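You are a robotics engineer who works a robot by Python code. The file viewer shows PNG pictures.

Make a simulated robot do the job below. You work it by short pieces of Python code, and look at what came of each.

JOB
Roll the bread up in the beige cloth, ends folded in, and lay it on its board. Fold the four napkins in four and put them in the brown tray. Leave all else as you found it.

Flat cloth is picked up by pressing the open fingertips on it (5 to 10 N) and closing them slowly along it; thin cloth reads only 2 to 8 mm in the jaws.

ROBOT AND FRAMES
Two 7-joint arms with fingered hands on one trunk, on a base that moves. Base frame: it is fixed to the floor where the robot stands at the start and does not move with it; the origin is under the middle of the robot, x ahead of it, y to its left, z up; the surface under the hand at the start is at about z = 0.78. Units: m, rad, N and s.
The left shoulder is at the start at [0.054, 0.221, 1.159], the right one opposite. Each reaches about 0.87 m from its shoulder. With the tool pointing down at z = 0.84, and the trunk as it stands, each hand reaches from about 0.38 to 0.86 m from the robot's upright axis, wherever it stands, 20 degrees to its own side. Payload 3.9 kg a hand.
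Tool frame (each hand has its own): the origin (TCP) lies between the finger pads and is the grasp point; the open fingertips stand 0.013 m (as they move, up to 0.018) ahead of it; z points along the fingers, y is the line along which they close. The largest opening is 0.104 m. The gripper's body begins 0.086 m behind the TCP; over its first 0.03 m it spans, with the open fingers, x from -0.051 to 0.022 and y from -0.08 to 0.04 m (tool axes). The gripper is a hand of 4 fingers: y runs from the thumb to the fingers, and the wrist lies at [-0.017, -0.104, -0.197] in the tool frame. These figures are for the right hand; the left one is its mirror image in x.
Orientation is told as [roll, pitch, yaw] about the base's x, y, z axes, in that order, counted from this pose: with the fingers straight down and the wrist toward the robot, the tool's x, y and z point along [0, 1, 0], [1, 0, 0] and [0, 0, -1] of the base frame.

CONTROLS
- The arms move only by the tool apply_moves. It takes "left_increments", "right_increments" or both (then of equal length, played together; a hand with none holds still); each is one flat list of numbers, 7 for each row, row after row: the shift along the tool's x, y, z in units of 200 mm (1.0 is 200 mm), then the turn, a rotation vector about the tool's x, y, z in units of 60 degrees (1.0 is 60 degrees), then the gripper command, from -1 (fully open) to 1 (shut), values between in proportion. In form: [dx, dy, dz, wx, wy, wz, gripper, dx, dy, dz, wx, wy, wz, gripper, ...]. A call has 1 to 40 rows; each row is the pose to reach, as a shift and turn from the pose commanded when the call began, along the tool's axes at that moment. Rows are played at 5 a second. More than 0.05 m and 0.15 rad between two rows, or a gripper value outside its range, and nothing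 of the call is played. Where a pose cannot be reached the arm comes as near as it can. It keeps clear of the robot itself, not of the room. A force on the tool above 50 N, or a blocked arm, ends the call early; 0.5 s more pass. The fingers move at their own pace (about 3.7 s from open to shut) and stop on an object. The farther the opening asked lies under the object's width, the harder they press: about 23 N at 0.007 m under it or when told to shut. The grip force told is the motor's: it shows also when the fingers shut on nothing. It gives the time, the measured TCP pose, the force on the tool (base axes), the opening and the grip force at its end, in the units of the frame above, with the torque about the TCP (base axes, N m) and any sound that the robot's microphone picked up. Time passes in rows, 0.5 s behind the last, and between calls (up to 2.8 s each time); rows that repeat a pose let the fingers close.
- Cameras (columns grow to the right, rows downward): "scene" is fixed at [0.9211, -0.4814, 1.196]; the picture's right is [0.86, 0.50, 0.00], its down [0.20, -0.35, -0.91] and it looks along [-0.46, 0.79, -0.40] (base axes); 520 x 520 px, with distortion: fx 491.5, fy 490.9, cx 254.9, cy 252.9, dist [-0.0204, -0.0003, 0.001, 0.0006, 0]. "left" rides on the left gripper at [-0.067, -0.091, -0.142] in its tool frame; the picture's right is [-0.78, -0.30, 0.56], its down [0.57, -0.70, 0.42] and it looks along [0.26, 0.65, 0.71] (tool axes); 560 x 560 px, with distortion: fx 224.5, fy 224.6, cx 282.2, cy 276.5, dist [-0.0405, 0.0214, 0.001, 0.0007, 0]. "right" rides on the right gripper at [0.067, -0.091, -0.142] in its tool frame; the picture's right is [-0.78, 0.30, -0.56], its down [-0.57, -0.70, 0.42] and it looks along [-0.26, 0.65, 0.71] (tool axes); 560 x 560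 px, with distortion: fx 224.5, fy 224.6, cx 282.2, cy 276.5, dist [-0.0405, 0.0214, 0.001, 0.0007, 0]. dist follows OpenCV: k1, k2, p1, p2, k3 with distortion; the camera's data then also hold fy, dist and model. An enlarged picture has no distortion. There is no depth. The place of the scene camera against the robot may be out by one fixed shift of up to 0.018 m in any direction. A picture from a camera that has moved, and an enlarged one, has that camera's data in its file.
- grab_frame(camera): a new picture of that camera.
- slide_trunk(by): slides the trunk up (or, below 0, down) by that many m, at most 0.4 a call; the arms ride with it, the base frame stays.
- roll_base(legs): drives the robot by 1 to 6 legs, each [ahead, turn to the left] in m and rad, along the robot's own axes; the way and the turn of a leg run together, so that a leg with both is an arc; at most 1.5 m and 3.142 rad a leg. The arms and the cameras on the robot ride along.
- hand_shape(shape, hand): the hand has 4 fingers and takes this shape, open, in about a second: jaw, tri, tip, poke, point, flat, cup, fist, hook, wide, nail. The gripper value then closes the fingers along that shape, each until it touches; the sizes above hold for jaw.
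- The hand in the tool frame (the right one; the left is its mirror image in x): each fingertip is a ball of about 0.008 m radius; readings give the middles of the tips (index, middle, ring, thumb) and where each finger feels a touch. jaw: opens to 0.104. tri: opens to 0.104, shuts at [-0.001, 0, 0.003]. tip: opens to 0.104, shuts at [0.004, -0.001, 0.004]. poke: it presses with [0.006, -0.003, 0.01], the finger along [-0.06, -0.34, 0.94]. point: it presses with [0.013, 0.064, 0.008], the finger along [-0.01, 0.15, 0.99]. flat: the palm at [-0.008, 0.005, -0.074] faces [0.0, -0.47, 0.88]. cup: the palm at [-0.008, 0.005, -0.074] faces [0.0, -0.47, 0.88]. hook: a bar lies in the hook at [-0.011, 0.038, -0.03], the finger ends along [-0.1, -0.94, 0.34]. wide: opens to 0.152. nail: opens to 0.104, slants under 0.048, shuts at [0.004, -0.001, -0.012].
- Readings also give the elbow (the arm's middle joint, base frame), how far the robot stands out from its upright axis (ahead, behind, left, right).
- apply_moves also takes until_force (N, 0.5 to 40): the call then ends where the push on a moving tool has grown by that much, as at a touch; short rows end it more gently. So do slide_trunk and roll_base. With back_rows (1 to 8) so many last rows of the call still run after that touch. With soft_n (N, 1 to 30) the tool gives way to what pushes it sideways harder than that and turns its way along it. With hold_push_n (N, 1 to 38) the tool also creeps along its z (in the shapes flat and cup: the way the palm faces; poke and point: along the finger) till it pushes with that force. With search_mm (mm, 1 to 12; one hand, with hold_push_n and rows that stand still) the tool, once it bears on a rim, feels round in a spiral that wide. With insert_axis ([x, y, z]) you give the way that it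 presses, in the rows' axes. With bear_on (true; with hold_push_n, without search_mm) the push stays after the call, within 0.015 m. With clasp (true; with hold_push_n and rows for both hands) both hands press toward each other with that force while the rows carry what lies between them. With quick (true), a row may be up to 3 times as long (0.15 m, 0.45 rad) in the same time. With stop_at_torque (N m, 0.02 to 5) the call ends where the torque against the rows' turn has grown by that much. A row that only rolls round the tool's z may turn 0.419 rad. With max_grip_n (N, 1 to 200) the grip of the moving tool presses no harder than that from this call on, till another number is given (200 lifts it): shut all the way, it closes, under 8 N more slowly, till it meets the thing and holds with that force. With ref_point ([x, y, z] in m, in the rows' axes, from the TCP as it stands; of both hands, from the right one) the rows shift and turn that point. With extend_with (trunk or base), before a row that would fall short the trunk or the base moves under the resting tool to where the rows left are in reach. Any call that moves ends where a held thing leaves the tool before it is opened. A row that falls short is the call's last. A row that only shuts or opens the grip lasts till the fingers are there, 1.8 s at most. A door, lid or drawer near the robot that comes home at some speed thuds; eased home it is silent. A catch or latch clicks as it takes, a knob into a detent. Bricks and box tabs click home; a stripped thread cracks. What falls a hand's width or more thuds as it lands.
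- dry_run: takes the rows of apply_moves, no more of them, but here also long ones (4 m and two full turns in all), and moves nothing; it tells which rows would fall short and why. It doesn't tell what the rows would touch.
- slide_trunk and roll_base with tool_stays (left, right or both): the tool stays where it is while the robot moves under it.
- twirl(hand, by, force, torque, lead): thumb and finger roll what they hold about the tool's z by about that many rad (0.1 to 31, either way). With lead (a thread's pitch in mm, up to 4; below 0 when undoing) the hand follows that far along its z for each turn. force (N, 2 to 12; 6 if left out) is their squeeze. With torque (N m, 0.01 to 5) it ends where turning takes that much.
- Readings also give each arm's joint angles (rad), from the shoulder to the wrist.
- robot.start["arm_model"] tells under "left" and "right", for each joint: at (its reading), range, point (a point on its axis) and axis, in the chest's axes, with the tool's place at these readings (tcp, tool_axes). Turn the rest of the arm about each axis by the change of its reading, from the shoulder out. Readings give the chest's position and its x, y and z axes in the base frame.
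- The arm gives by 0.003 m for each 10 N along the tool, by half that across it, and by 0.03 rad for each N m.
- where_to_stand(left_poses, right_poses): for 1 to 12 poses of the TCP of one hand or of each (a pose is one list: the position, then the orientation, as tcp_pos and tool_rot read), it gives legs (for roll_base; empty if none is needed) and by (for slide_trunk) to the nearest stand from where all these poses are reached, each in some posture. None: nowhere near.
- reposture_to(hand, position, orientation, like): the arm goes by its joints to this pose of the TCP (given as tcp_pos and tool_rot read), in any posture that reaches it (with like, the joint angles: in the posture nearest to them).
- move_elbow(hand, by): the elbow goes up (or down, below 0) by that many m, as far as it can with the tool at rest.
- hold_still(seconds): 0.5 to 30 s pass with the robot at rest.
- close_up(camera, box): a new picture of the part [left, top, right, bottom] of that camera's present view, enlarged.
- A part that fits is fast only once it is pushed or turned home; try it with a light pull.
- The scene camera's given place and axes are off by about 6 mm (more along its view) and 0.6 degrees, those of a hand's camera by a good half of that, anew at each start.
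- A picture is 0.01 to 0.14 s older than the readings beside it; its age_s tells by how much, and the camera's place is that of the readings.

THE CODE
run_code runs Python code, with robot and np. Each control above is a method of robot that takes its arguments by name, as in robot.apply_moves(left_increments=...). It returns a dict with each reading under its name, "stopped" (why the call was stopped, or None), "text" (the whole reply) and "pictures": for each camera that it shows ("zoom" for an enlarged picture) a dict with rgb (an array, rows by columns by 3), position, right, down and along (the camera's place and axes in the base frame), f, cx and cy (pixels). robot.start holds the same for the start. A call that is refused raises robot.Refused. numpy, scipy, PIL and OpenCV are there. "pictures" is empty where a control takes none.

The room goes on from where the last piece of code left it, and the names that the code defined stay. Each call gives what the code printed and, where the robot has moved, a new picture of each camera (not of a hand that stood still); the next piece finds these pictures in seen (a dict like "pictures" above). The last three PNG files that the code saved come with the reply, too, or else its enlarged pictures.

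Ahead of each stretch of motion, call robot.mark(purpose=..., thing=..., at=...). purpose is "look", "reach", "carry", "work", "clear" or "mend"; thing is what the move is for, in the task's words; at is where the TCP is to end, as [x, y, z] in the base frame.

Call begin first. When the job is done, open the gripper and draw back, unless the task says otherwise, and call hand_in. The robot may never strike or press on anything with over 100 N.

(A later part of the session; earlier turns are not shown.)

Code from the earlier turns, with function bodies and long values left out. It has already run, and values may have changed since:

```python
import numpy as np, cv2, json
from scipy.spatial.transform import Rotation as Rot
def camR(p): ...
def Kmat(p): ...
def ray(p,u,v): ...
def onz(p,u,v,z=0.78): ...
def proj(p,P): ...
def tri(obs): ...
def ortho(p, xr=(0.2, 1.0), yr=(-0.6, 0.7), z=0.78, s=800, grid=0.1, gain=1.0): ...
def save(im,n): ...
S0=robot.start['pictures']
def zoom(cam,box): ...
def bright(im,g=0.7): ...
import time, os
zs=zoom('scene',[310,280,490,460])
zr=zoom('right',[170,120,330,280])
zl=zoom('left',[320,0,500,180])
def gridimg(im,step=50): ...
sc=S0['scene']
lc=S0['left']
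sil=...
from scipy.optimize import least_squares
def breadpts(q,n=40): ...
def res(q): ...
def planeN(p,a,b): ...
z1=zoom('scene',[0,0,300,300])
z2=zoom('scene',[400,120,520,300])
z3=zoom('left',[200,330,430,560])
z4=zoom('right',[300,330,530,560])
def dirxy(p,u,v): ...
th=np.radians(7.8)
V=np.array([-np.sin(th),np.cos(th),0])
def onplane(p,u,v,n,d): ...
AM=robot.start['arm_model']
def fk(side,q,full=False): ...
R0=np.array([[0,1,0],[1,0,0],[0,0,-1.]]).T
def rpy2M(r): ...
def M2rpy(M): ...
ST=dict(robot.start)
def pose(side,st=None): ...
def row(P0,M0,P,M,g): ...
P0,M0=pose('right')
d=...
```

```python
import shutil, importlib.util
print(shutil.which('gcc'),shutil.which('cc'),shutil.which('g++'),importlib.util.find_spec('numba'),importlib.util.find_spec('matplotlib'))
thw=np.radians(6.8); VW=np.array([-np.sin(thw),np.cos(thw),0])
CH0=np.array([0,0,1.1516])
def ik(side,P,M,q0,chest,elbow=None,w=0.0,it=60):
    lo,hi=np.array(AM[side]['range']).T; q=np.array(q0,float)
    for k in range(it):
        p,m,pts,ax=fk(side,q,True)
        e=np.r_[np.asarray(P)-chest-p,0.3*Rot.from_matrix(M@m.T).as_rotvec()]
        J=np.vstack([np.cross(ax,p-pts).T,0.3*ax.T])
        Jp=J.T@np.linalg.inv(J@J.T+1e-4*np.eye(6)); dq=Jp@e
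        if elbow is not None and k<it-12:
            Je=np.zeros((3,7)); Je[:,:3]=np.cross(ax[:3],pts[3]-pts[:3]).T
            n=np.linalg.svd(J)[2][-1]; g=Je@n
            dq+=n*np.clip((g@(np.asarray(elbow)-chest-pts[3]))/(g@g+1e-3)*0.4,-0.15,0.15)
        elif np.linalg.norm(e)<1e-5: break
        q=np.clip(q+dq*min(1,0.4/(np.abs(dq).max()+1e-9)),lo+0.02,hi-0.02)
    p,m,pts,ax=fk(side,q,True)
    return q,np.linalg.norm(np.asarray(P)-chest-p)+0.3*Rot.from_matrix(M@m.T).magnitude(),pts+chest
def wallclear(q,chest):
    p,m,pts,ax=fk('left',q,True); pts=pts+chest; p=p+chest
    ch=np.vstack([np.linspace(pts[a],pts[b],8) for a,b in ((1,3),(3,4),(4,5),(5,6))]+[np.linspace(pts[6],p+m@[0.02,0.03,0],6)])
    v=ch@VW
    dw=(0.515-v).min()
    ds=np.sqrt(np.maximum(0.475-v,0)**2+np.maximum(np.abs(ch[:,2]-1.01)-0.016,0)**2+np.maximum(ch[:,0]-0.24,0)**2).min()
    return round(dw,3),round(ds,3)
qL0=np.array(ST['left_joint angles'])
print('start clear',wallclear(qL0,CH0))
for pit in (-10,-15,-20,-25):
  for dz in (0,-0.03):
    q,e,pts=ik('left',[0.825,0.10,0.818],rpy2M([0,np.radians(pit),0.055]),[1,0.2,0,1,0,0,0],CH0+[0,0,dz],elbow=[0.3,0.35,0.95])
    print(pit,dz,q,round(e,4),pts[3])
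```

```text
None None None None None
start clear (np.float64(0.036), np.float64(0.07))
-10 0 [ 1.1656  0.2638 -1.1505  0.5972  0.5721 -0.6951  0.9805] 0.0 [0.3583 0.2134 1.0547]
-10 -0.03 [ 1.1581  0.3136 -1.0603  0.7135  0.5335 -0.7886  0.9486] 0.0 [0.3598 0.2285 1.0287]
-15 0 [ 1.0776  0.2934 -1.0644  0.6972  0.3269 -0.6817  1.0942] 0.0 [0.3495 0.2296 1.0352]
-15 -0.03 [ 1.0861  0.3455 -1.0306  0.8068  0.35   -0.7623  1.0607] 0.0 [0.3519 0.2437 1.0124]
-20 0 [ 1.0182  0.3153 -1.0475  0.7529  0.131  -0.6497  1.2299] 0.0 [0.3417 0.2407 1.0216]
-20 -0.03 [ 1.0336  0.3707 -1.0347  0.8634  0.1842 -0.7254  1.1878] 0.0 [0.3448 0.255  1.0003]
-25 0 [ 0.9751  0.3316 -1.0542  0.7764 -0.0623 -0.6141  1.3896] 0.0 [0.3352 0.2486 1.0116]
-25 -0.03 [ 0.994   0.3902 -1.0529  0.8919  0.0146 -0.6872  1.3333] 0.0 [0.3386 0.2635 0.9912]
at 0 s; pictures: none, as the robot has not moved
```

```python
Mb=rpy2M([0,np.radians(-10),0.055])
for el in ([0.3,0.35,0.95],[0.3,0.25,0.9],[0.3,0.1,0.9],[0.3,0.45,1.1]):
    qb,e,pts=ik('left',[0.815,0.10,0.82],Mb,[1,0.2,0,1,0,0,0],CH0,elbow=el,it=120); print(qb,e,pts[3])
    ch=CH0+[0,0,0.14]
    for t in np.linspace(0,1,11):
        q=qL0+(qb-qL0)*t; p,m,pts,ax=fk('left',q,True); print('  ',round(t,1),p+ch,pts[3]+ch,pts[5]+ch,wallclear(q,ch),np.degrees(M2rpy(m)).round())
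```

```text
[ 1.0906  0.2956 -1.0164  0.7235  0.4408 -0.7706  0.9704] 3.2633211689795204e-16 [0.3518 0.2295 1.0401]
   0.0 [0.379  0.4739 1.0717] [-0.0758  0.473   1.2356] [0.2748 0.4893 1.2686] (np.float64(0.036), np.float64(0.17)) [0. 0. 0.]
   0.1 [0.4087 0.502  1.0357] [-0.0541  0.4678  1.1886] [0.2918 0.5246 1.2245] (np.float64(0.029), np.float64(0.162)) [-7. -2. 10.]
   0.2 [0.4448 0.5065 0.9885] [-0.0206  0.459   1.146 ] [0.3213 0.5392 1.1716] (np.float64(0.018), np.float64(0.118)) [-15.  -1.  17.]
   0.3 [0.4891 0.4856 0.9386] [0.0229 0.4459 1.1108] [0.3645 0.5306 1.1183] (np.float64(0.031), np.float64(0.08)) [-21.   1.  21.]
   0.4 [0.5395 0.4412 0.8944] [0.074  0.4278 1.0856] [0.4183 0.4989 1.0728] (np.float64(0.069), np.float64(0.066)) [-25.   4.  22.]
   0.5 [0.5914 0.3797 0.8624] [0.1295 0.4048 1.0724] [0.477  0.4474 1.0418] (np.float64(0.127), np.float64(0.097)) [-27.   7.  20.]
   0.6 [0.6408 0.3098 0.8458] [0.1857 0.3768 1.0718] [0.5341 0.3818 1.0282] (np.float64(0.163), np.float64(0.131)) [-26.   8.  18.]
   0.7 [0.686  0.2411 0.8455] [0.239  0.3444 1.0838] [0.5843 0.3092 1.0322] (np.float64(0.201), np.float64(0.171)) [-23.   7.  14.]
   0.8 [0.7283 0.1812 0.8624] [0.2862 0.3084 1.1072] [0.6249 0.2364 1.0524] (np.float64(0.243), np.float64(0.223)) [-17.   4.  11.]
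   0.9 [0.7708 0.1344 0.8989] [0.3245 0.2697 1.1402] [0.6556 0.1687 1.087 ] (np.float64(0.286), np.float64(0.284)) [-9. -2.  7.]
   1.0 [0.815 0.1   0.96 ] [0.3518 0.2295 1.1801] [0.6773 0.1092 1.1355] (np.float64(0.307), np.float64(0.341)) [ -0. -10.   3.]
[ 1.0223  0.1538 -0.6267  0.6489  0.176  -0.7967  0.7817] 8.233719542413241e-16 [0.342  0.2008 1.022 ]
   0.0 [0.379  0.4739 1.0717] [-0.0758  0.473   1.2356] [0.2748 0.4893 1.2686] (np.float64(0.036), np.float64(0.17)) [0. 0. 0.]
   0.1 [0.407  0.5215 1.0471] [-0.0573  0.4658  1.1875] [0.2854 0.5331 1.2339] (np.float64(0.019), np.float64(0.162)) [-5. -4. 11.]
   0.2 [0.4383 0.5466 1.0066] [-0.0265  0.455   1.143 ] [0.3071 0.5584 1.1869] (np.float64(-0.003), np.float64(0.119)) [-11.  -5.  19.]
   0.3 [0.4786 0.5446 0.9578] [0.0152 0.4397 1.1054] [0.3438 0.5615 1.135 ] (np.float64(-0.002), np.float64(0.078)) [-17.  -3.  25.]
   0.4 [0.5287 0.5152 0.9105] [0.0652 0.4193 1.0775] [0.3948 0.5406 1.0874] (np.float64(0.025), np.float64(0.055)) [-20.  -1.  27.]
   0.5 [0.5853 0.4617 0.8737] [0.1203 0.3937 1.0616] [0.4556 0.497  1.052 ] (np.float64(0.075), np.float64(0.084)) [-22.   2.  27.]
   0.6 [0.6427 0.3912 0.8534] [0.1767 0.3629 1.0587] [0.519  0.4341 1.0342] (np.float64(0.145), np.float64(0.137)) [-22.   3.  24.]
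   0.7 [0.6961 0.3122 0.852 ] [0.2304 0.3272 1.0688] [0.5776 0.3574 1.0358] (np.float64(0.217), np.float64(0.182)) [-20.   3.  20.]
   0.8 [0.7425 0.2334 0.8697] [0.2779 0.2876 1.0909] [0.6254 0.2736 1.0554] (np.float64(0.262), np.float64(0.235)) [-16.   1.  15.]
   0.9 [0.7818 0.1615 0.9056] [0.3159 0.245  1.1228] [0.6588 0.189  1.0899] (np.float64(0.306), np.float64(0.296)) [-9. -4.  9.]
   1.0 [0.815 0.1   0.96 ] [0.342  0.2008 1.162 ] [0.6773 0.1092 1.1355] (np.float64(0.307), np.float64(0.351)) [  0. -10.   3.]
[ 1.0394 -0.0724  0.0271  0.5287 -0.3036 -0.7543  0.5316] 7.113969839940436e-16 [0.3352 0.1529 1.0245]
   0.0 [0.379  0.4739 1.0717] [-0.0758  0.473   1.2356] [0.2748 0.4893 1.2686] (np.float64(0.036), np.float64(0.17)) [0. 0. 0.]
   0.1 [0.4075 0.5532 1.0729] [-0.0602  0.4631  1.1844] [0.2753 0.5458 1.2527] (np.float64(-0.009), np.float64(0.159)) [-1. -8. 13.]
   0.2 [0.4285 0.6118 1.0505] [-0.0304  0.449   1.1363] [0.2828 0.5868 1.2178] (np.float64(-0.07), np.float64(0.113)) [ -6. -12.  24.]
   0.3 [0.4556 0.6415 1.0075] [0.0119 0.4299 1.0954] [0.3059 0.6072 1.1695] (np.float64(-0.099), np.float64(0.078)) [-11. -13.  33.]
   0.4 [0.4971 0.6373 0.9546] [0.0637 0.4052 1.0653] [0.3485 0.6028 1.1176] (np.float64(-0.091), np.float64(0.05)) [-14. -11.  38.]
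   0.5 [0.5541 0.5986 0.9051] [0.1211 0.3745 1.0487] [0.4091 0.5718 1.0727] (np.float64(-0.046), np.float64(0.058)) [-17.  -8.  40.]
   0.6 [0.6212 0.5288 0.8711] [0.1795 0.3381 1.0467] [0.4809 0.5144 1.0442] (np.float64(0.031), np.float64(0.134)) [-17.  -5.  38.]
   0.7 [0.6892 0.4349 0.86  ] [0.2342 0.2965 1.0593] [0.5539 0.4334 1.0376] (np.float64(0.134), np.float64(0.207)) [-16.  -3.  32.]
   0.8 [0.7484 0.3262 0.8737] [0.2807 0.2507 1.0851] [0.6168 0.334  1.0538] (np.float64(0.252), np.float64(0.269)) [-13.  -4.  24.]
   0.9 [0.7916 0.2118 0.9089] [0.3153 0.2023 1.1214] [0.66   0.2233 1.0889] (np.float64(0.306), np.float64(0.331)) [-8. -6. 15.]
   1.0 [0.815 0.1   0.96 ] [0.3352 0.1529 1.1645] [0.6773 0.1092 1.1355] (np.float64(0.307), np.float64(0.377)) [ -0. -10.   3.]
[ 1.2753  0.4196 -1.5614  0.8061  0.7655 -0.6596  1.2466] 7.312435955628495e-16 [0.3678 0.2482 1.0864]
   0.0 [0.379  0.4739 1.0717] [-0.0758  0.473   1.2356] [0.2748 0.4893 1.2686] (np.float64(0.036), np.float64(0.17)) [0. 0. 0.]
   0.1 [0.4126 0.4754 1.0228] [-0.0489  0.4697  1.1876] [0.3001 0.5131 1.2119] (np.float64(0.041), np.float64(0.161)) [-11.  -0.   8.]
   0.2 [0.4541 0.4511 0.9691] [-0.0099  0.4624  1.1457] [0.339  0.5115 1.1506] (np.float64(0.047), np.float64(0.114)) [-21.   2.  14.]
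   0.3 [0.5003 0.4023 0.9188] [0.0389 0.4503 1.1131] [0.389  0.4841 1.0942] (np.float64(0.073), np.float64(0.081)) [-28.   6.  15.]
   0.4 [0.5459 0.3357 0.8781] [0.0943 0.433  1.0923] [0.4439 0.4345 1.0504] (np.float64(0.096), np.float64(0.085)) [-33.  11.  15.]
   0.5 [0.5862 0.2621 0.8495] [0.1526 0.4108 1.0847] [0.4968 0.3703 1.0231] (np.float64(0.125), np.float64(0.103)) [-34.  14.  12.]
   0.6 [0.6209 0.1938 0.8329] [0.2101 0.3839 1.0908] [0.543  0.3011 1.0124] (np.float64(0.159), np.float64(0.135)) [-32.  15.   9.]
   0.7 [0.6548 0.1414 0.8289] [0.2631 0.3532 1.1098] [0.5816 0.2362 1.0173] (np.float64(0.195), np.float64(0.178)) [-27.  14.   7.]
   0.8 [0.6958 0.1105 0.8418] [0.3085 0.3196 1.1402] [0.6152 0.1819 1.0374] (np.float64(0.234), np.float64(0.235)) [-19.  10.   6.]
   0.9 [0.7497 0.0995 0.8813] [0.3439 0.2842 1.1799] [0.647  0.1404 1.0753] (np.float64(0.273), np.float64(0.298)) [-10.   2.   5.]
   1.0 [0.815 0.1   0.96 ] [0.3678 0.2482 1.2264] [0.6773 0.1092 1.1355] (np.float64(0.309), np.float64(0.354)) [  0. -10.   3.]
at 0 s; pictures: none, as the robot has not moved
```

```python
LOG=[]
GR={'left':-1.0,'right':-1.0}
def upd(r,show=True):
    global ST
    for k,v in r.items():
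        if k not in('pictures',): ST[k]=v
    LOG.append({k:v for k,v in r.items() if k!='pictures'})
    if show:
        print('t',r.get('t'),'stopped',r['stopped'],'chest',r.get('chest position'))
        for s in('left','right'):
            if s+'_tcp_pos' in r: print(' ',s[0],r[s+'_tcp_pos'],np.degrees(r[s+'_tool_rot']).round(1),'F',r[s+'_force'],'w',r[s+'_width'],'g',r[s+'_grasp_force'],'el',r.get(s+'_elbow'),'q',r.get(s+'_joint angles'))
    return r
from scipy.spatial.transform import Slerp
def W(P,rpy=None,g=None,M=None):
    return (np.array(P,float),M if M is not None else (None if rpy is None else rpy2M(np.radians(rpy))),g)
def w2g(w): return float(np.clip(1-2*w/0.104,-1,1))
def path(side,wps,step=0.03,rstep=0.12,n=None,smooth=0.0):
    P,M=pose(side); g=GR[side]; Ps=[P];Ms=[M];gs=[g]
    for p,m,gg in wps:
        Ps.append(p);Ms.append(Ms[-1] if m is None else m);gs.append(gs[-1] if gg is None else gg)
    L=[max(np.linalg.norm(Ps[i+1]-Ps[i])/step,Rot.from_matrix(Ms[i].T@Ms[i+1]).magnitude()/rstep,1e-3) for i in range(len(wps))]
    s=np.r_[0,np.cumsum(L)]
    if n is None: n=max(1,int(np.ceil(s[-1])))
    t=np.linspace(0,s[-1],n+1)[1:]
    PP=np.stack([np.interp(t,s,np.array(Ps)[:,k]) for k in range(3)],1)
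    MM=Slerp(s,Rot.from_matrix(Ms))(np.clip(t,0,s[-1])).as_matrix(); G=np.interp(t,s,gs)
    if smooth:
        Q=np.vstack([P,PP])
        for k in range(int(smooth)): Q[1:-1]=0.25*Q[:-2]+0.5*Q[1:-1]+0.25*Q[2:]
        PP=Q[1:]
    return list(zip(PP,MM,G))
def rows(side,pl):
    P0,M0=pose(side); out=[]
    for P,M,g in pl: out+=row(P0,M0,P,M,float(np.clip(g,-1,1)))
    return [float(x) for x in out]
def plan(L=None,R=None,hold=0,**k):
    pl={s:path(s,w,**k) for s,w in(('left',L),('right',R)) if w}
    n=max(len(p) for p in pl.values()); k['n']=n
    return {s:(lambda p:p+[p[-1]]*hold)(path(s,w,**k)) for s,w in(('left',L),('right',R)) if w}
def dry(pl): 
    t=robot.dry_run(**{s+'_increments':rows(s,p) for s,p in pl.items()})['text']; return t.split('\n')[0] if 'every row' in t else t
def play(pl,show=True,**kw):
    t0=time.time()
    r=robot.apply_moves(**{s+'_increments':rows(s,p) for s,p in pl.items()},**kw)
    for s,p in pl.items(): GR[s]=float(p[-1][2])
    upd(r,show); 
    if show: print('  rows',len(list(pl.values())[0]),'wall s',round(time.time()-t0))
    return r
robot.mark(purpose='reach',thing='bread',at=[0.825,0.10,0.82])
t0=time.time()
r=upd(robot.slide_trunk(by=0.15)); print(time.time()-t0)
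robot.mark(purpose='reach',thing='beige cloth',at=[0.47,-0.14,1.06])
pl=plan(R=[W([0.47,-0.14,1.06],[0,0,7])],step=0.04); print(dry(pl))
r=play(pl); print(r['text'])
```

```text
t 2.3 stopped None chest [0.0006, 0.0002, 1.3001]
  l [0.3793, 0.4741, 1.0805] [0.2 0.2 0.2] F [-0.1, 0.0, -0.1] w 0.1036 g 0.0 el [-0.0762, 0.4731, 1.2451] q [-0.885, 1.107, 0.768, 2.363, 1.208, -1.03, 0.253]
  r [0.5021, 0.0183, 1.0926] [-0.1  0.2  0.5] F [0.3, 0.0, 0.1] w 0.1037 g 0.1 el [0.3519, -0.3401, 1.283] q [1.274, 0.764, -1.07, 1.923, -2.276, 1.559, -1.812]
1.824023962020874
every row is in reach
t 3.9 stopped None chest [0.0004, 0.0005, 1.3001]
  l [0.3793, 0.4743, 1.081] [0.2 0.1 0.2] F [-0.6, 0.1, 0.2] w 0.1036 g 0.0 el [-0.0762, 0.4731, 1.2451] q [-0.885, 1.107, 0.768, 2.363, 1.208, -1.031, 0.253]
  r [0.4696, -0.1397, 1.0611] [-0.1  0.   6.9] F [0.2, 0.2, -0.4] w 0.1037 g 0.1 el [0.2249, -0.476, 1.3168] q [1.011, 1.401, -1.012, 2.25, -2.155, 1.148, -2.046]
  rows 5 wall s 1
t: 3.9
left_tcp_pos: [0.3793, 0.4743, 1.081]
left_tool_rot: [0.003, 0.002, 0.003]
left_force: [-0.6, 0.1, 0.2]
left_torque: [0.0, -0.07, 0.01]
left_width: 0.1036
left_grasp_force: 0.0
left_shape: jaw
left_fingertips: [[-0.0122, 0.0592, 0.0031], [0.0117, 0.0598, 0.0035], [0.0354, 0.0597, 0.0002], [-0.0002, -0.0601, 0.0009]]
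left_joint angles: [-0.885, 1.107, 0.768, 2.363, 1.208, -1.031, 0.253]
left_elbow: [-0.0762, 0.4731, 1.2451]
right_tcp_pos: [0.4696, -0.1397, 1.0611]
right_tool_rot: [-0.002, 0.0, 0.12]
right_force: [0.2, 0.2, -0.4]
right_torque: [-0.02, 0.01, -0.01]
right_width: 0.1037
right_grasp_force: 0.1
right_shape: jaw
right_fingertips: [[0.0115, 0.0586, 0.0027], [-0.0111, 0.0596, 0.0044], [-0.0354, 0.0601, 0.0002], [-0.0001, -0.0594, 0.0012]]
right_joint angles: [1.011, 1.401, -1.012, 2.25, -2.155, 1.148, -2.046]
right_elbow: [0.2249, -0.476, 1.3168]
right joints allow a turn about the tool's z of: [5.411, -0.524]
trunk travel left (down, up): [-0.754, 0.186]
robot x, y, heading: [0.0022, 0.0004, 0.004]
stands out: [0.55, 0.24, 0.54, 0.54]
chest position: [0.0004, 0.0005, 1.3001]
chest axes: [[1.0, -0.0001, -0.0002], [0.0001, 1.0, -0.0006], [0.0002, 0.0006, 1.0]]
at 4 s; pictures: scene, right, left
```

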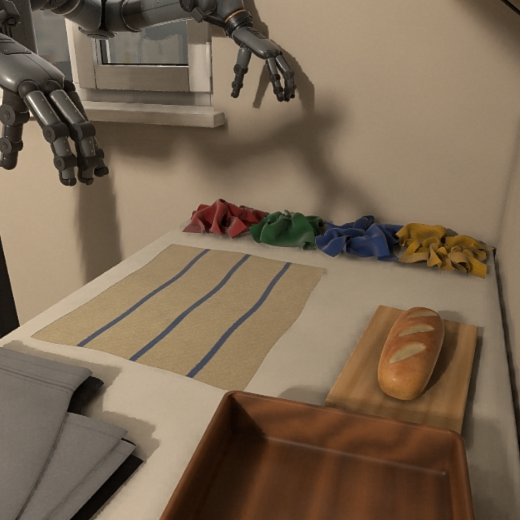

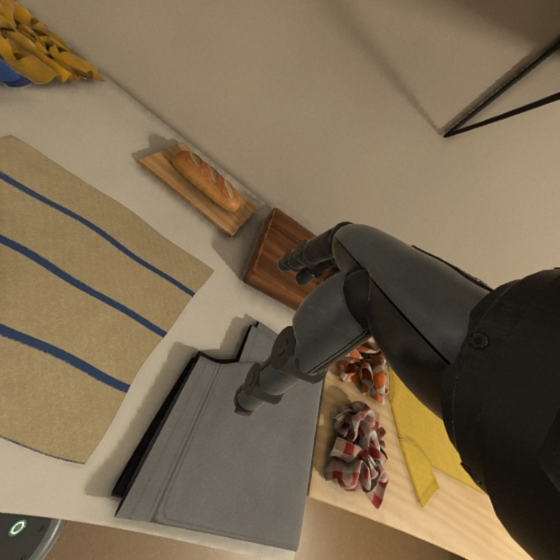

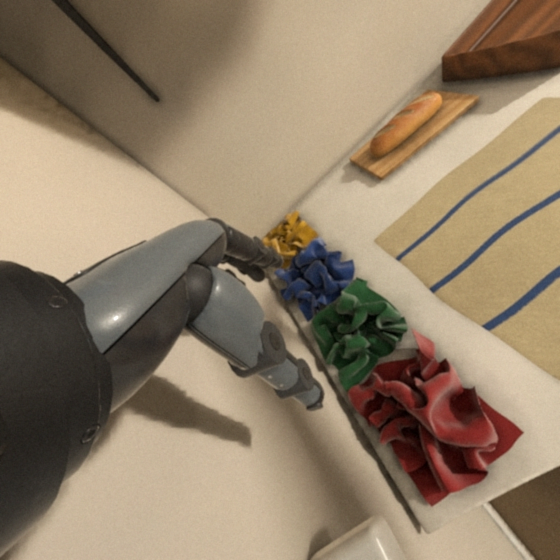

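```python
def chest(): return np.array(ST['chest position'])
def simpath(side,pl,q=None,ch=None,sub=4):
    q=np.array(ST[side+'_joint angles'] if q is None else q); ch=chest() if ch is None else ch; out=[]
    p,m=fk(side,q); Pp=p+ch; Mp=m
    for P,M,g in pl:
        for k in range(1,sub+1):
            Mi=Mp@Rot.from_rotvec(Rot.from_matrix(Mp.T@M).as_rotvec()*k/sub).as_matrix()
            q,e,pts=ik(side,Pp+(P-Pp)*k/sub,Mi,q,ch,it=8)
        out.append((q,e,pts)); Pp,Mp=P,M
    return out
o=simpath('right',pl['right'],q=LOG[0]['right_joint angles']); print(o[-1][0],o[-1][2][3]); print(ST['right_joint angles'],ST['right_elbow'])
qL=np.array(ST['left_joint angles'])
for dzel in (0,0.1,0.15,0.2):
    P,M=pose('left'); q=qL
    if dzel:
        for it in range(1):
            # swivel to the lower elbow
            for k in range(400):
                p,m,pts,ax=fk('left',q,True)
                if pts[3][2]+chest()[2]<ST['left_elbow'][2]-dzel: break
                J=np.vstack([np.cross(ax,p-pts).T,0.3*ax.T]); n=np.linalg.svd(J)[2][-1]
                g=np.cross(ax[:3],pts[3]-pts[:3]).T@n[:3]; q=q-0.01*n*np.sign(g[2])
    pl=plan(L=[W([0.52,0.30,1.03],[0,0,0]),W([0.76,0.11,0.97],[0,-10,3])],step=0.04)
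    o=simpath('left',pl['left'],q=q)
    print('drop',dzel,q)
    for (q,e,pts),(P,_,_) in list(zip(o,pl['left']))[::2]: print('   ',P,pts[3],wallclear(q,chest()),round(e,4),q)
```

```text
[ 0.9988  1.4001 -1.0056  2.2474 -2.1582  1.1478 -2.0512] [ 0.2252 -0.4758  1.3154]
[1.011, 1.401, -1.012, 2.25, -2.155, 1.148, -2.046] [0.2249, -0.476, 1.3168]
drop 0 [-0.885  1.107  0.768  2.363  1.208 -1.031  0.253]
    [0.403  0.4449 1.0724] [-0.0521  0.4859  1.2509] (np.float64(0.026), np.float64(0.196)) 0.0 [-0.8252  1.1905  0.6511  2.3766  1.1093 -0.9975  0.394 ]
    [0.4504 0.3862 1.0552] [0.0108 0.5072 1.2712] (np.float64(0.013), np.float64(0.227)) 0.0 [-0.6179  1.4024  0.3451  2.3616  0.9319 -0.9347  0.7027]
    [0.4978 0.3275 1.0381] [0.089  0.5129 1.2831] (np.float64(0.016), np.float64(0.23)) 0.0 [-0.0842  1.5426 -0.237   2.3115  0.797  -0.9253  0.9767]
    [0.5516 0.275  1.0221] [0.153  0.4887 1.2108] (np.float64(0.048), np.float64(0.182)) 0.0 [ 0.2963  1.2556 -0.5612  2.1764  0.6406 -1.1051  0.9798]
    [0.6112 0.2278 1.0072] [0.2107 0.4468 1.1712] (np.float64(0.096), np.float64(0.156)) 0.0 [ 0.5008  1.0175 -0.7215  1.9687  0.5043 -1.1504  0.9931]
    [0.6707 0.1807 0.9923] [0.2606 0.3954 1.1528] (np.float64(0.153), np.float64(0.171)) 0.0 [ 0.6603  0.8052 -0.8286  1.7109  0.4014 -1.1206  1.0126]
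    [0.7302 0.1336 0.9774] [0.3033 0.3341 1.1504] (np.float64(0.219), np.float64(0.227)) 0.0 [ 0.8105  0.5947 -0.9092  1.3882  0.3277 -1.0297  1.0387]
drop 0.1 [-0.5547  0.8322  0.6716  2.3707  1.0728 -1.355   0.121 ]
    [0.403  0.4449 1.0724] [-0.0298  0.4489  1.1438] (np.float64(0.066), np.float64(0.121)) 0.0 [-0.4997  0.8706  0.5447  2.3844  0.9826 -1.3305  0.2238]
    [0.4504 0.3862 1.0552] [0.0178 0.4615 1.1413] (np.float64(0.059), np.float64(0.117)) 0.0 [-0.3291  0.9476  0.2576  2.3673  0.8067 -1.307   0.4295]
    [0.4978 0.3275 1.0381] [0.0787 0.4605 1.1323] (np.float64(0.067), np.float64(0.11)) 0.0 [-0.0854  0.9633 -0.05    2.2923  0.6526 -1.32    0.5969]
    [0.5516 0.275  1.0221] [0.1409 0.4381 1.1164] (np.float64(0.097), np.float64(0.107)) 0.0 [ 0.1598  0.8794 -0.3049  2.1462  0.5086 -1.3253  0.695 ]
    [0.6112 0.2278 1.0072] [0.1963 0.4015 1.105 ] (np.float64(0.14), np.float64(0.127)) 0.0 [ 0.3598  0.7462 -0.477   1.9374  0.3789 -1.2844  0.7527]
    [0.6707 0.1807 0.9923] [0.2451 0.3565 1.1039] (np.float64(0.19), np.float64(0.169)) 0.0 [ 0.5333  0.5988 -0.5955  1.679   0.276  -1.2041  0.8026]
    [0.7302 0.1336 0.9774] [0.2888 0.3032 1.1156] (np.float64(0.248), np.float64(0.232)) 0.0 [ 0.7062  0.4399 -0.6826  1.3552  0.1982 -1.0785  0.8592]
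drop 0.15 [-0.3821  0.659   0.6591  2.3705  0.9675 -1.5423  0.0243]
    [0.403  0.4449 1.0724] [-0.0006  0.4134  1.0911] (np.float64(0.093), np.float64(0.092)) 0.0 [-0.341   0.6737  0.5335  2.3831  0.8778 -1.5164  0.1083]
    [0.4504 0.3862 1.0552] [0.0375 0.4166 1.0854] (np.float64(0.106), np.float64(0.089)) 0.0 [-0.2166  0.7047  0.267   2.3611  0.6981 -1.4837  0.2758]
    [0.4978 0.3275 1.0381] [0.087  0.4106 1.0784] (np.float64(0.118), np.float64(0.094)) 0.0 [-0.0457  0.7016  0.0086  2.2781  0.5377 -1.4707  0.4182]
    [0.5516 0.275  1.0221] [0.14   0.3907 1.0722] (np.float64(0.144), np.float64(0.113)) 0.0 [ 0.1388  0.6458 -0.2009  2.1261  0.3975 -1.4326  0.5181]
    [0.6112 0.2278 1.0072] [0.19   0.3602 1.0712] (np.float64(0.18), np.float64(0.147)) 0.0 [ 0.3121  0.5548 -0.3502  1.9151  0.2761 -1.3522  0.5908]
    [0.6707 0.1807 0.9923] [0.2363 0.3223 1.0785] (np.float64(0.223), np.float64(0.19)) 0.0 [ 0.479   0.4459 -0.4577  1.6561  0.1785 -1.2437  0.6595]
    [0.7302 0.1336 0.9774] [0.28   0.2771 1.0977] (np.float64(0.273), np.float64(0.247)) 0.0 [ 0.657   0.3232 -0.5376  1.3317  0.102  -1.0981  0.7379]
drop 0.2 [-0.1537  0.4277  0.6845  2.3627  0.7872 -1.7759 -0.1395]
    [0.403  0.4449 1.0724] [0.0542 0.3544 1.0412] (np.float64(0.093), np.float64(0.129)) 0.0 [-0.1347  0.4139  0.562   2.3729  0.6971 -1.7404 -0.0767]
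    [0.4504 0.3862 1.0552] [0.0769 0.3439 1.0358] (np.float64(0.156), np.float64(0.143)) 0.0 [-0.0706  0.3964  0.3141  2.3443  0.5148 -1.6783  0.0515]
    [0.4978 0.3275 1.0381] [0.1085 0.3311 1.0327] (np.float64(0.199), np.float64(0.159)) 0.0 [ 0.0277  0.3728  0.0931  2.2529  0.352  -1.6231  0.1698]
    [0.5516 0.275  1.0221] [0.1462 0.3133 1.0337] (np.float64(0.221), np.float64(0.181)) 0.0 [ 0.1508  0.3321 -0.0732  2.0949  0.2188 -1.5374  0.268 ]
    [0.6112 0.2278 1.0072] [0.1861 0.291  1.0405] (np.float64(0.248), np.float64(0.209)) 0.0 [ 0.2874  0.2771 -0.1871  1.8816  0.1104 -1.4148  0.3557]
    [0.6707 0.1807 0.9923] [0.2268 0.2644 1.0551] (np.float64(0.279), np.float64(0.241)) 0.0 [ 0.4375  0.212  -0.268   1.6218  0.0223 -1.2743  0.4486]
    [0.7302 0.1336 0.9774] [0.269  0.233  1.0813] (np.float64(0.304), np.float64(0.283)) 0.0 [ 0.6147  0.1399 -0.3265  1.2968 -0.0503 -1.1059  0.5596]
at 4 s; pictures: none, as the robot has not moved
```

```python
def chk(pl):
    for s,p in pl.items():
        o=simpath(s,p,sub=2); lo,hi=np.array(AM[s]['range']).T
        qs=np.array([x[0] for x in o]); mar=np.minimum(qs-lo,hi-qs).min(0)
        print(' ',s,'err %.4f'%max(x[1] for x in o),'margin',mar.round(2),'elbow end',o[-1][2][3], ('wall,sill',np.min([wallclear(x[0],chest()) for x in o],0)) if s=='left' else '')
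    print('  dry:',dry(pl))
robot.mark(purpose='reach',thing='bread',at=[0.825,0.10,0.82])
r=upd(robot.move_elbow(hand='left',by=-0.17))
pl=plan(L=[W([0.52,0.30,1.03],[0,0,0]),W([0.81,0.10,0.97],[0,-12,3.2])],step=0.04,smooth=3)
chk(pl)
```

```text
t 5.2 stopped None chest [0.001, -0.0002, 1.3019]
  l [0.3797, 0.4741, 1.0813] [0.1 0.2 0.4] F [0.1, -0.1, -0.3] w 0.1037 g 0.1 el [0.0049, 0.3929, 1.074] q [-0.3, 0.571, 0.665, 2.367, 0.906, -1.628, -0.031]
  r [0.4704, -0.1408, 1.0606] [-0.1  0.   6.8] F [0.2, 0.1, 0.1] w 0.1037 g 0.0 el [0.2261, -0.4758, 1.3179] q [1.007, 1.4, -1.016, 2.248, -2.161, 1.148, -2.044]
  left err 0.0000 margin [0.88 0.53 2.03 0.13 2.05 0.41 2.23] elbow end [0.3316 0.2028 1.1531] ('wall,sill', array([0.093, 0.099]))
  dry: every row is in reach
at 5 s; pictures: scene
```

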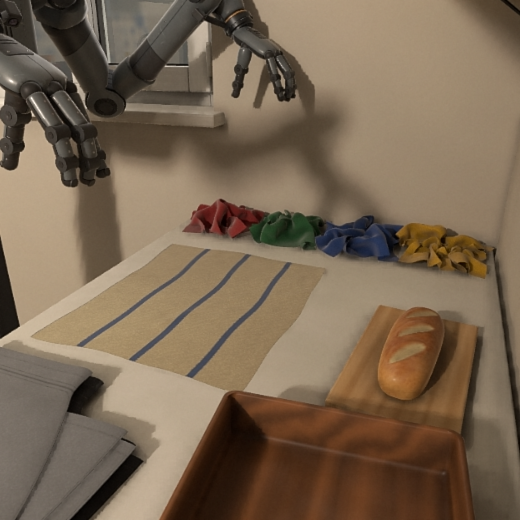

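```python
def grab(c): return robot.grab_frame(camera=c)['pictures'][c]
NAP0={'full':grab('left'),'red':zoom('left',[340,320,530,510]),'green':zoom('left',[295,265,425,395]),'blue':zoom('left',[250,200,380,330])}
S1r=grab('right')
r=play(pl)
```

```text
t 8.8 stopped None chest [0.0, 0.0, 1.3013]
  l [0.8077, 0.098, 0.97] [  0.2 -11.9   2.8] F [0.1, -0.2, 0.0] w 0.1037 g 0.0 el [0.332, 0.209, 1.1539] q [0.948, 0.161, -0.585, 0.759, 0.08, -0.819, 0.798]
  r [0.4695, -0.1408, 1.0611] [-0.1  0.   6.8] F [0.0, -0.2, 0.0] w 0.1037 g 0.0 el [0.225, -0.4761, 1.318] q [1.009, 1.401, -1.016, 2.248, -2.159, 1.148, -2.046]
  rows 15 wall s 3
at 9 s; pictures: scene, left, 033_zoom.png, 034_zoom.png, 035_zoom.png
```

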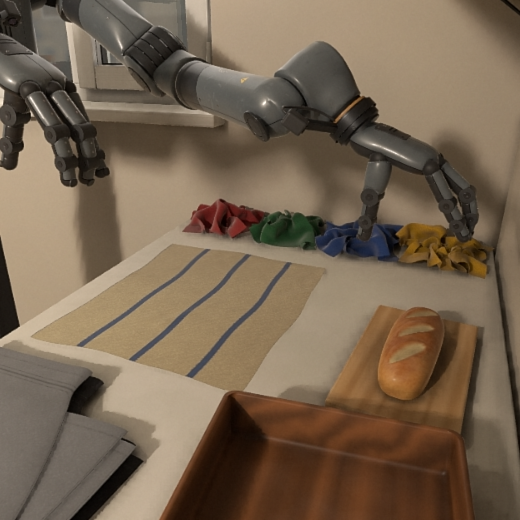

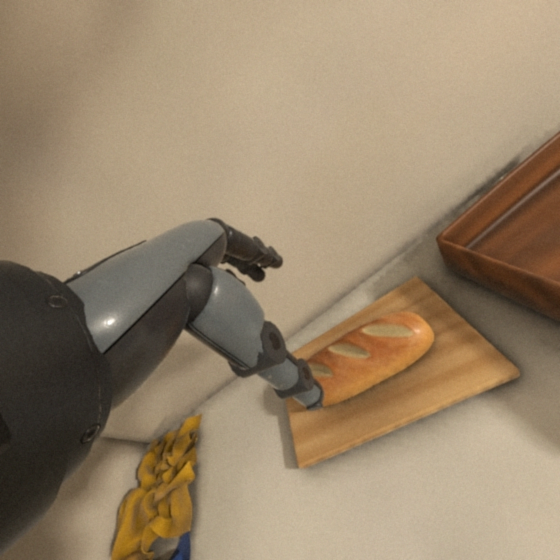

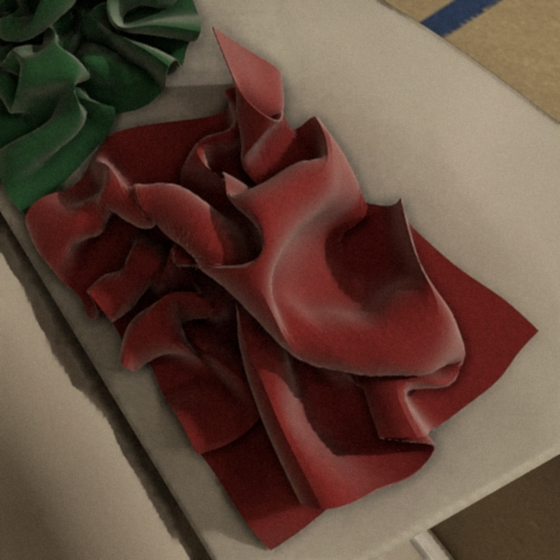

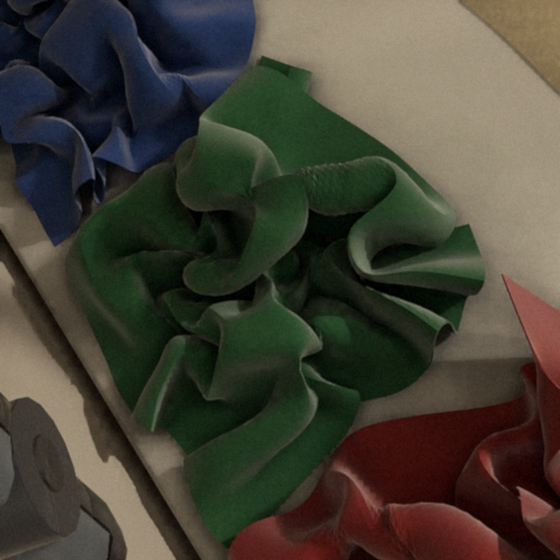

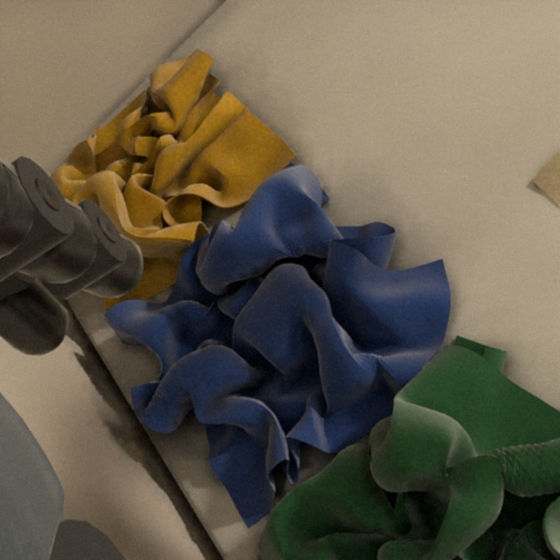

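```python
L2=grab('left'); SC=grab('scene'); L1=NAP0['full']; L0=S0['left']; Rr0=S0['right']; Rr1=S1r
views={'L0':L0,'L1':L1,'L2':L2,'R0':Rr0,'R1':Rr1,'S':SC}
pts={'bNL':dict(L0=(364,122),L1=(381,176),L2=(299,467),R0=(184,171),R1=(137,160),S=(378,305)),
'bFL':dict(L0=(329,109),L1=(350,158),L2=(287,396),R0=(221,142),R1=(178,142),S=(477,326)),
'bNR':dict(L0=(485,10),L1=(480,94),L2=(519,372),R1=(232,236),S=(325,399)),
'bFR':dict(L2=(418,277),R0=(309,215),R1=(257,207)),
'cFL':dict(L0=(353,197),L1=(375,241),R0=(37,156),R1=(11,136),S=(326,268)),
'cFR':dict(L1=(548,98),R0=(288,298),R1=(213,270)),
'cNR':dict(R1=(83,463),S=(32,337)),
's1L':dict(L0=(379,213),L1=(398,259),S=(289,264)),
's2L':dict(L0=(423,248),L1=(432,290),S=(247,256)),
's3L':dict(L0=(497,291),L1=(485,327),S=(207,250)),
's1R':dict(R0=(278,334),R1=(193,295),S=(190,375)),
's2R':dict(R1=(165,333),S=(133,359)),
's3R':dict(R0=(246,477),R1=(128,388),S=(81,344)),
'yC':dict(L2=(201,416),R0=(122,66),R1=(106,81),L0=(266,175),L1=(296,211),S=(486,277)),
}
def crops(pts,h=10,s=6):
    rowsim=[]
    for n,d in pts.items():
        ims=[]
        for vn in views:
            if vn in d:
                u,v=d[vn]; Mx=np.array([[s,0,h*s-s*u],[0,s,h*s-s*v]],float)
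                im=cv2.warpAffine(bright(views[vn]['rgb']),Mx,(2*h*s,2*h*s),flags=cv2.INTER_CUBIC)
                cv2.drawMarker(im,(h*s,h*s),(255,0,0),0,8,1); cv2.putText(im,n+' '+vn,(2,10),0,0.35,(0,255,255),1)
            else: im=np.zeros((2*h*s,2*h*s,3),np.uint8)
            ims.append(im)
        rowsim.append(np.hstack(ims))
    return rowsim
rr=crops(pts); save(np.vstack(rr[:7]),'a.png'); save(np.vstack(rr[7:]),'b.png')
```

```text
at 9 s; pictures: a.png, b.png
```

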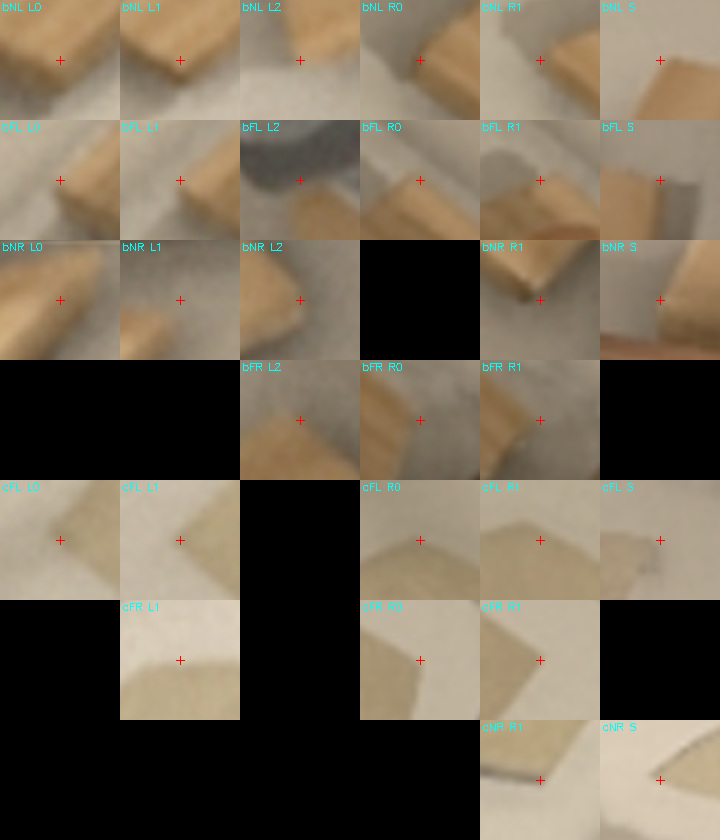

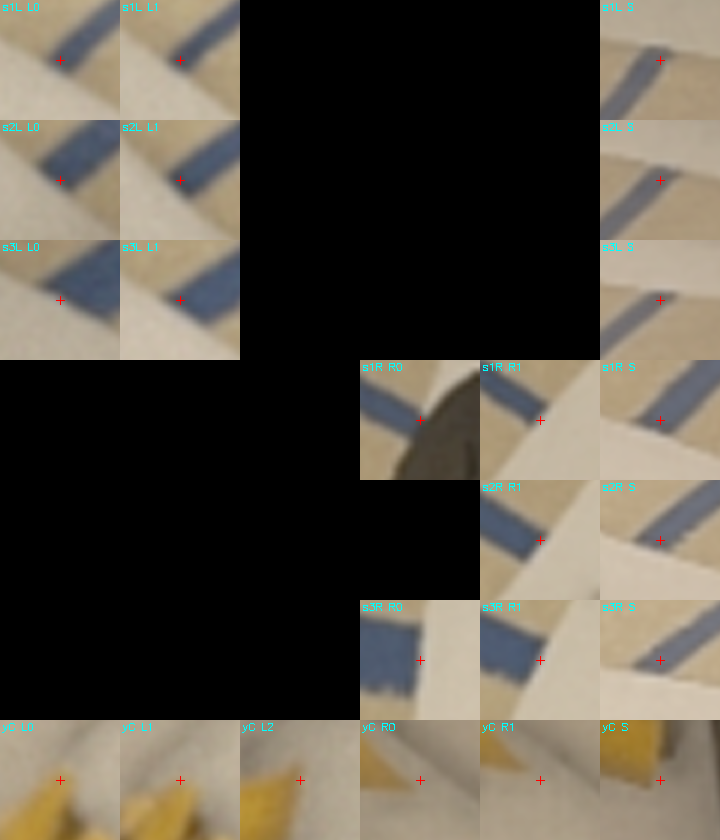

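```python
pts={'bNL':dict(L0=(363,121.5),L1=(381,175),L2=(300,466),R0=(184.5,170),R1=(137,159.5),S=(379.3,304.7)),
'bFL':dict(L0=(328.5,110.5),L1=(350,160.3),R0=(220,141),R1=(179,141),S=(476.7,325.7)),
'bNR':dict(L0=(491.5,2),L1=(478.3,96.3),L2=(519,372),R1=(230.5,232.5),S=(325.3,399.5)),
'bFR':dict(L2=(415.5,276),R0=(307.3,215),R1=(255.3,207)),
'cFL':dict(L0=(351.3,195.7),L1=(374.3,240.7),R0=(37,156.3),R1=(8.3,133),S=(325,267.7)),
'cFR':dict(L1=(541,99),R0=(288.3,298.3),R1=(213,269.7)),
'cNR':dict(R1=(83.3,463),S=(30.5,336.3)),
's1L':dict(L0=(379,214),L1=(397.5,259.5),S=(288.7,262.2)),
's2L':dict(L0=(422,248),L1=(431.5,291),S=(248,254.5)),
's3L':dict(L0=(500,291.5),L1=(487,329),S=(207.7,248.8)),
's1R':dict(R1=(193,294.3),S=(188.7,375.7)),
's2R':dict(R1=(164.5,334),S=(131.5,359.7)),
's3R':dict(R0=(245.7,477),R1=(127,388.3),S=(79,345.5)),
'yC':dict(L2=(201.3,413.5),R0=(121.3,67.5),R1=(104.5,79.7),L0=(266.5,174),L1=(298,212),S=(485.3,278))}
def corr(p,c):
    R=camR(p); u,_,vt=np.linalg.svd(R); R=u@vt
    Rn=Rot.from_rotvec(c[3:]).as_matrix()@R
    q=dict(p); q['position']=np.array(p['position'])+R.T@c[:3]; q['right'],q['down'],q['along']=Rn; return q
names=list(pts)
X0=np.array([tri([(views[v],*uv) for v,uv in pts[n].items()])[0] for n in names])
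ci={'L':0,'R':1,'S':2}
def resb(x):
    C=x[:18].reshape(3,6); zt=x[18]; X=x[19:].reshape(-1,3); out=[]
    cv_={v:corr(views[v],C[ci[v[0]]]) for v in views}
    for i,n in enumerate(names):
        for v,uv in pts[n].items(): out+=list((proj(cv_[v],X[i])-uv)/(1.2 if n[0]=='b' else 0.7))
        if n[0] in 'cs': out.append((X[i,2]-zt)/0.001)
    out+=list(C[:2,:3].ravel()/0.003)+list(C[:2,3:].ravel()/0.005)+list(C[2,:3]/0.008)+list(C[2,3:]/0.009)+[(zt-0.781)/0.005]
    return np.array(out)
r=least_squares(resb,np.r_[np.zeros(18),0.781,X0.ravel()],loss='soft_l1')
CAL=dict(zip(('left','right','scene'),r.x[:18].reshape(3,6))); print(CAL,r.x[18],np.abs(r.fun).mean())
PT=dict(zip(names,r.x[19:].reshape(-1,3)))
for n in names: print(n,PT[n])
zl2=zoom('left',[290,260,470,440])
sil2={'s':(corr(zs,CAL['scene']),sil['s'][1]),'r':(corr(zr,CAL['right']),sil['r'][1]),'l':(corr(zl,CAL['left']),sil['l'][1])}
def breadpts(q,n=40):
    cx,cy,cz,yaw,a,b,c,e,c2,e2=q
    t=np.linspace(-1,1,n); t=np.sin(t*np.pi/2); ph=np.linspace(0,2*np.pi,48,endpoint=False)
    r=(1-np.abs(t)**e)**(1/e2)
    P=np.stack([b*r[:,None]*np.cos(ph),a*t[:,None]+0*ph,np.where(np.sin(ph)>0,c,c2)*r[:,None]*np.sin(ph)],-1).reshape(-1,3)
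    return P@Rot.from_euler('z',yaw).as_matrix().T+[cx,cy,cz]
zb=np.mean([PT[n][2] for n in names[:4]])
def res(q):
    out=[]
    for p,pp in sil2.values():
        h=cv2.convexHull(proj(p,breadpts(q)).astype(np.float32))
        out+=[cv2.pointPolygonTest(h,(float(u),float(v)),True) for u,v in pp]
    return np.array(out+[(q[2]-q[8]-zb)/0.0005])
r=least_squares(res,[0.826,0.10,0.815,0.05,0.094,0.033,0.026,4,0.02,2.5],diff_step=1e-3,x_scale=[.01,.01,.01,.1,.01,.01,.01,1,.01,1]); print(r.x,np.abs(r.fun).mean(),zb); BQ=r.x
ims=[]
for p in [sil2['s'][0],sil2['r'][0],corr(zl2,CAL['left'])]:
    im=bright(p['rgb']).copy(); h=cv2.convexHull(proj(p,breadpts(BQ)).astype(np.float32)); cv2.polylines(im,[h.astype(np.int32)],True,(0,255,0),1); ims.append(im[:520,:520])
save(np.hstack(ims),'a.png')
```

```text
{'left': array([ 0.0011,  0.0023, -0.0039, -0.0037, -0.0018, -0.002 ]), 'right': array([ 0.001 , -0.0016, -0.001 ,  0.0001, -0.0183, -0.0039]), 'scene': array([ 0.002 ,  0.0145,  0.0091, -0.0118, -0.0022, -0.0016])} 0.7802018806248607 0.5005919033228156
bNL [0.7491 0.2172 0.7941]
bFL [0.8931 0.2281 0.7938]
bNR [ 0.7612 -0.0358  0.7936]
bFR [ 0.9103 -0.0293  0.7908]
cFL [0.6091 0.3325 0.7804]
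cFR [ 0.6606 -0.0624  0.7801]
cNR [ 0.324  -0.1088  0.7803]
s1L [0.5358 0.3243 0.7801]
s2L [0.4452 0.3194 0.7798]
s3L [0.355  0.3012 0.7799]
s1R [ 0.5843 -0.0668  0.7806]
s2R [ 0.4947 -0.0773  0.7803]
s3R [ 0.4047 -0.0894  0.7803]
yC [0.8833 0.44   0.7808]
[0.8287 0.0952 0.803  0.0473 0.0963 0.0341 0.0417 3.3714 0.0112 2.4064] 2.015930350971189 0.7930849046449753
at 9 s; pictures: a.png
```

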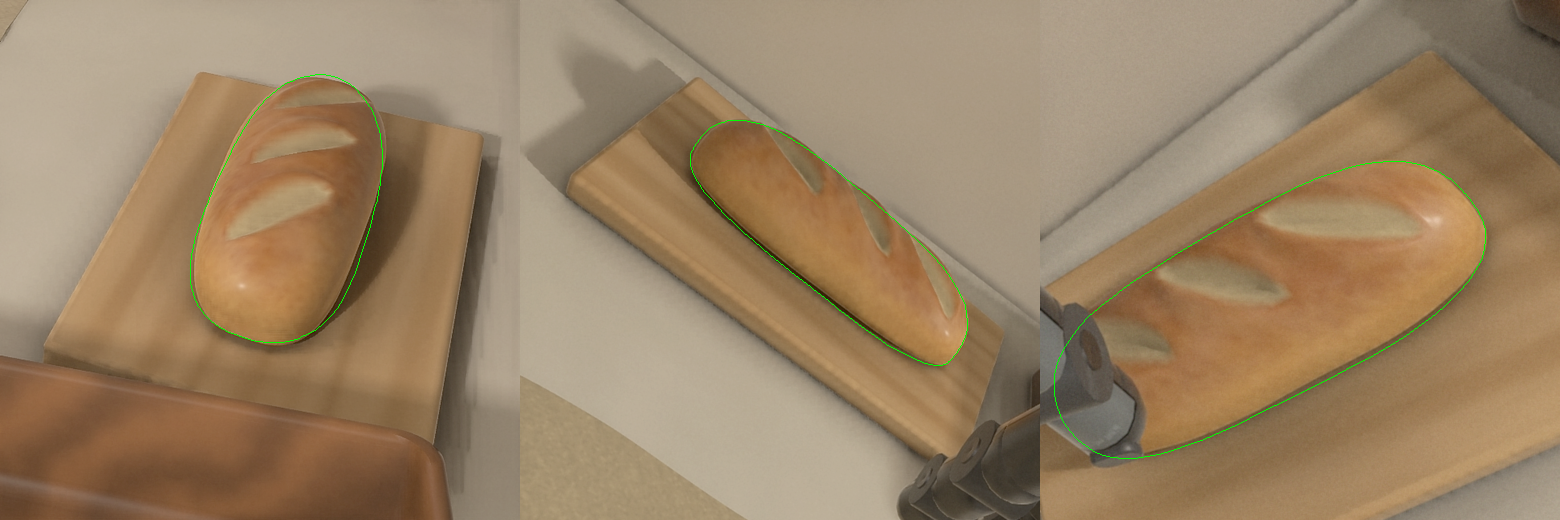

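```python
def cam(c): return corr(grab(c),CAL[c])
def zoomc(c,box): return corr(zoom(c,box),CAL[c])
for tz in (0.04,0.02,0.0,-0.02):
  for pit in (-8,-12):
    q,e,p_=ik('left',[0.828,0.092,0.822],rpy2M([0,np.radians(pit),0.047]),ST['left_joint angles'],CH0+[0,0,tz],it=100); print(tz,pit,round(e,4),q,p_[3],wallclear(q,CH0+[0,0,tz]))
```

```text
0.04 -8 0.0145 [ 1.3352  0.0781 -2.1508  0.2698  1.636  -0.4467  0.9406] [0.3551 0.1579 1.1039] (np.float64(0.309), np.float64(0.324))
0.04 -12 0.0 [ 1.272   0.1267 -1.8233  0.3261  1.0744 -0.4402  1.139 ] [0.3549 0.1702 1.0969] (np.float64(0.309), np.float64(0.323))
0.02 -8 0.0012 [ 1.3884  0.1301 -2.0945  0.362   1.543  -0.4713  0.9911] [0.3634 0.1662 1.1031] (np.float64(0.309), np.float64(0.314))
0.02 -12 0.0 [ 1.1478  0.0395 -0.649   0.2992  0.1697 -0.5813  0.8112] [0.349  0.1584 1.069 ] (np.float64(0.308), np.float64(0.31))
0.0 -8 0.0 [ 1.2478  0.0674 -0.9002  0.2624  0.5475 -0.6467  0.7368] [0.3571 0.154  1.0718] (np.float64(0.308), np.float64(0.302))
0.0 -12 0.0 [ 1.0911  0.094  -0.6094  0.4866  0.1432 -0.6954  0.789 ] [0.3475 0.1789 1.0373] (np.float64(0.307), np.float64(0.3))
-0.02 -8 0.0 [ 1.1784  0.0847 -0.5886  0.4224  0.2673 -0.7661  0.6852] [0.3562 0.1694 1.0407] (np.float64(0.308), np.float64(0.293))
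-0.02 -12 0.0 [ 1.0747  0.1231 -0.5884  0.5871  0.1465 -0.7691  0.767 ] [0.3476 0.1887 1.0148] (np.float64(0.307), np.float64(0.291))
at 9 s; pictures: none, as the robot has not moved
```

```python
pl=plan(L=[W([0.826,0.092,0.974],[0,-12,2.7])],step=0.02); chk(pl)
r=play(pl)
r=upd(robot.slide_trunk(by=-0.15))
```

```text
left err 0.0000 margin [1.9  0.51 1.96 0.5  2.73 1.29 2.21] elbow end [0.3459 0.1841 1.1823] ('wall,sill', array([0.307, 0.37 ]))
  dry: every row is in reach
t 9.6 stopped None chest [0.0001, 0.0003, 1.3013]
  l [0.8261, 0.0922, 0.9739] [  0.1 -11.9   2.8] F [-0.2, 0.2, -0.1] w 0.1037 g 0.0 el [0.3461, 0.183, 1.1831] q [1.075, 0.103, -0.602, 0.529, 0.133, -0.723, 0.789]
  r [0.4696, -0.1404, 1.061] [-0.1  0.   6.8] F [-0.1, 0.3, -0.1] w 0.1037 g 0.1 el [0.2259, -0.4759, 1.3178] q [1.009, 1.401, -1.016, 2.248, -2.159, 1.148, -2.044]
  rows 1 wall s 1
t 11.9 stopped None chest [-0.0003, -0.0002, 1.1521]
  l [0.826, 0.0926, 0.8249] [  0.1 -12.    2.8] F [-0.6, 0.3, 0.5] w 0.1037 g 0.2 el [0.3461, 0.184, 1.0339] q [1.075, 0.106, -0.611, 0.531, 0.138, -0.721, 0.792]
  r [0.4688, -0.1405, 0.9113] [-0.1  0.   6.8] F [0.4, -0.1, 0.2] w 0.1037 g 0.0 el [0.225, -0.4761, 1.1669] q [0.995, 1.398, -1.004, 2.25, -2.164, 1.154, -2.046]
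at 12 s; pictures: scene, right, left
```

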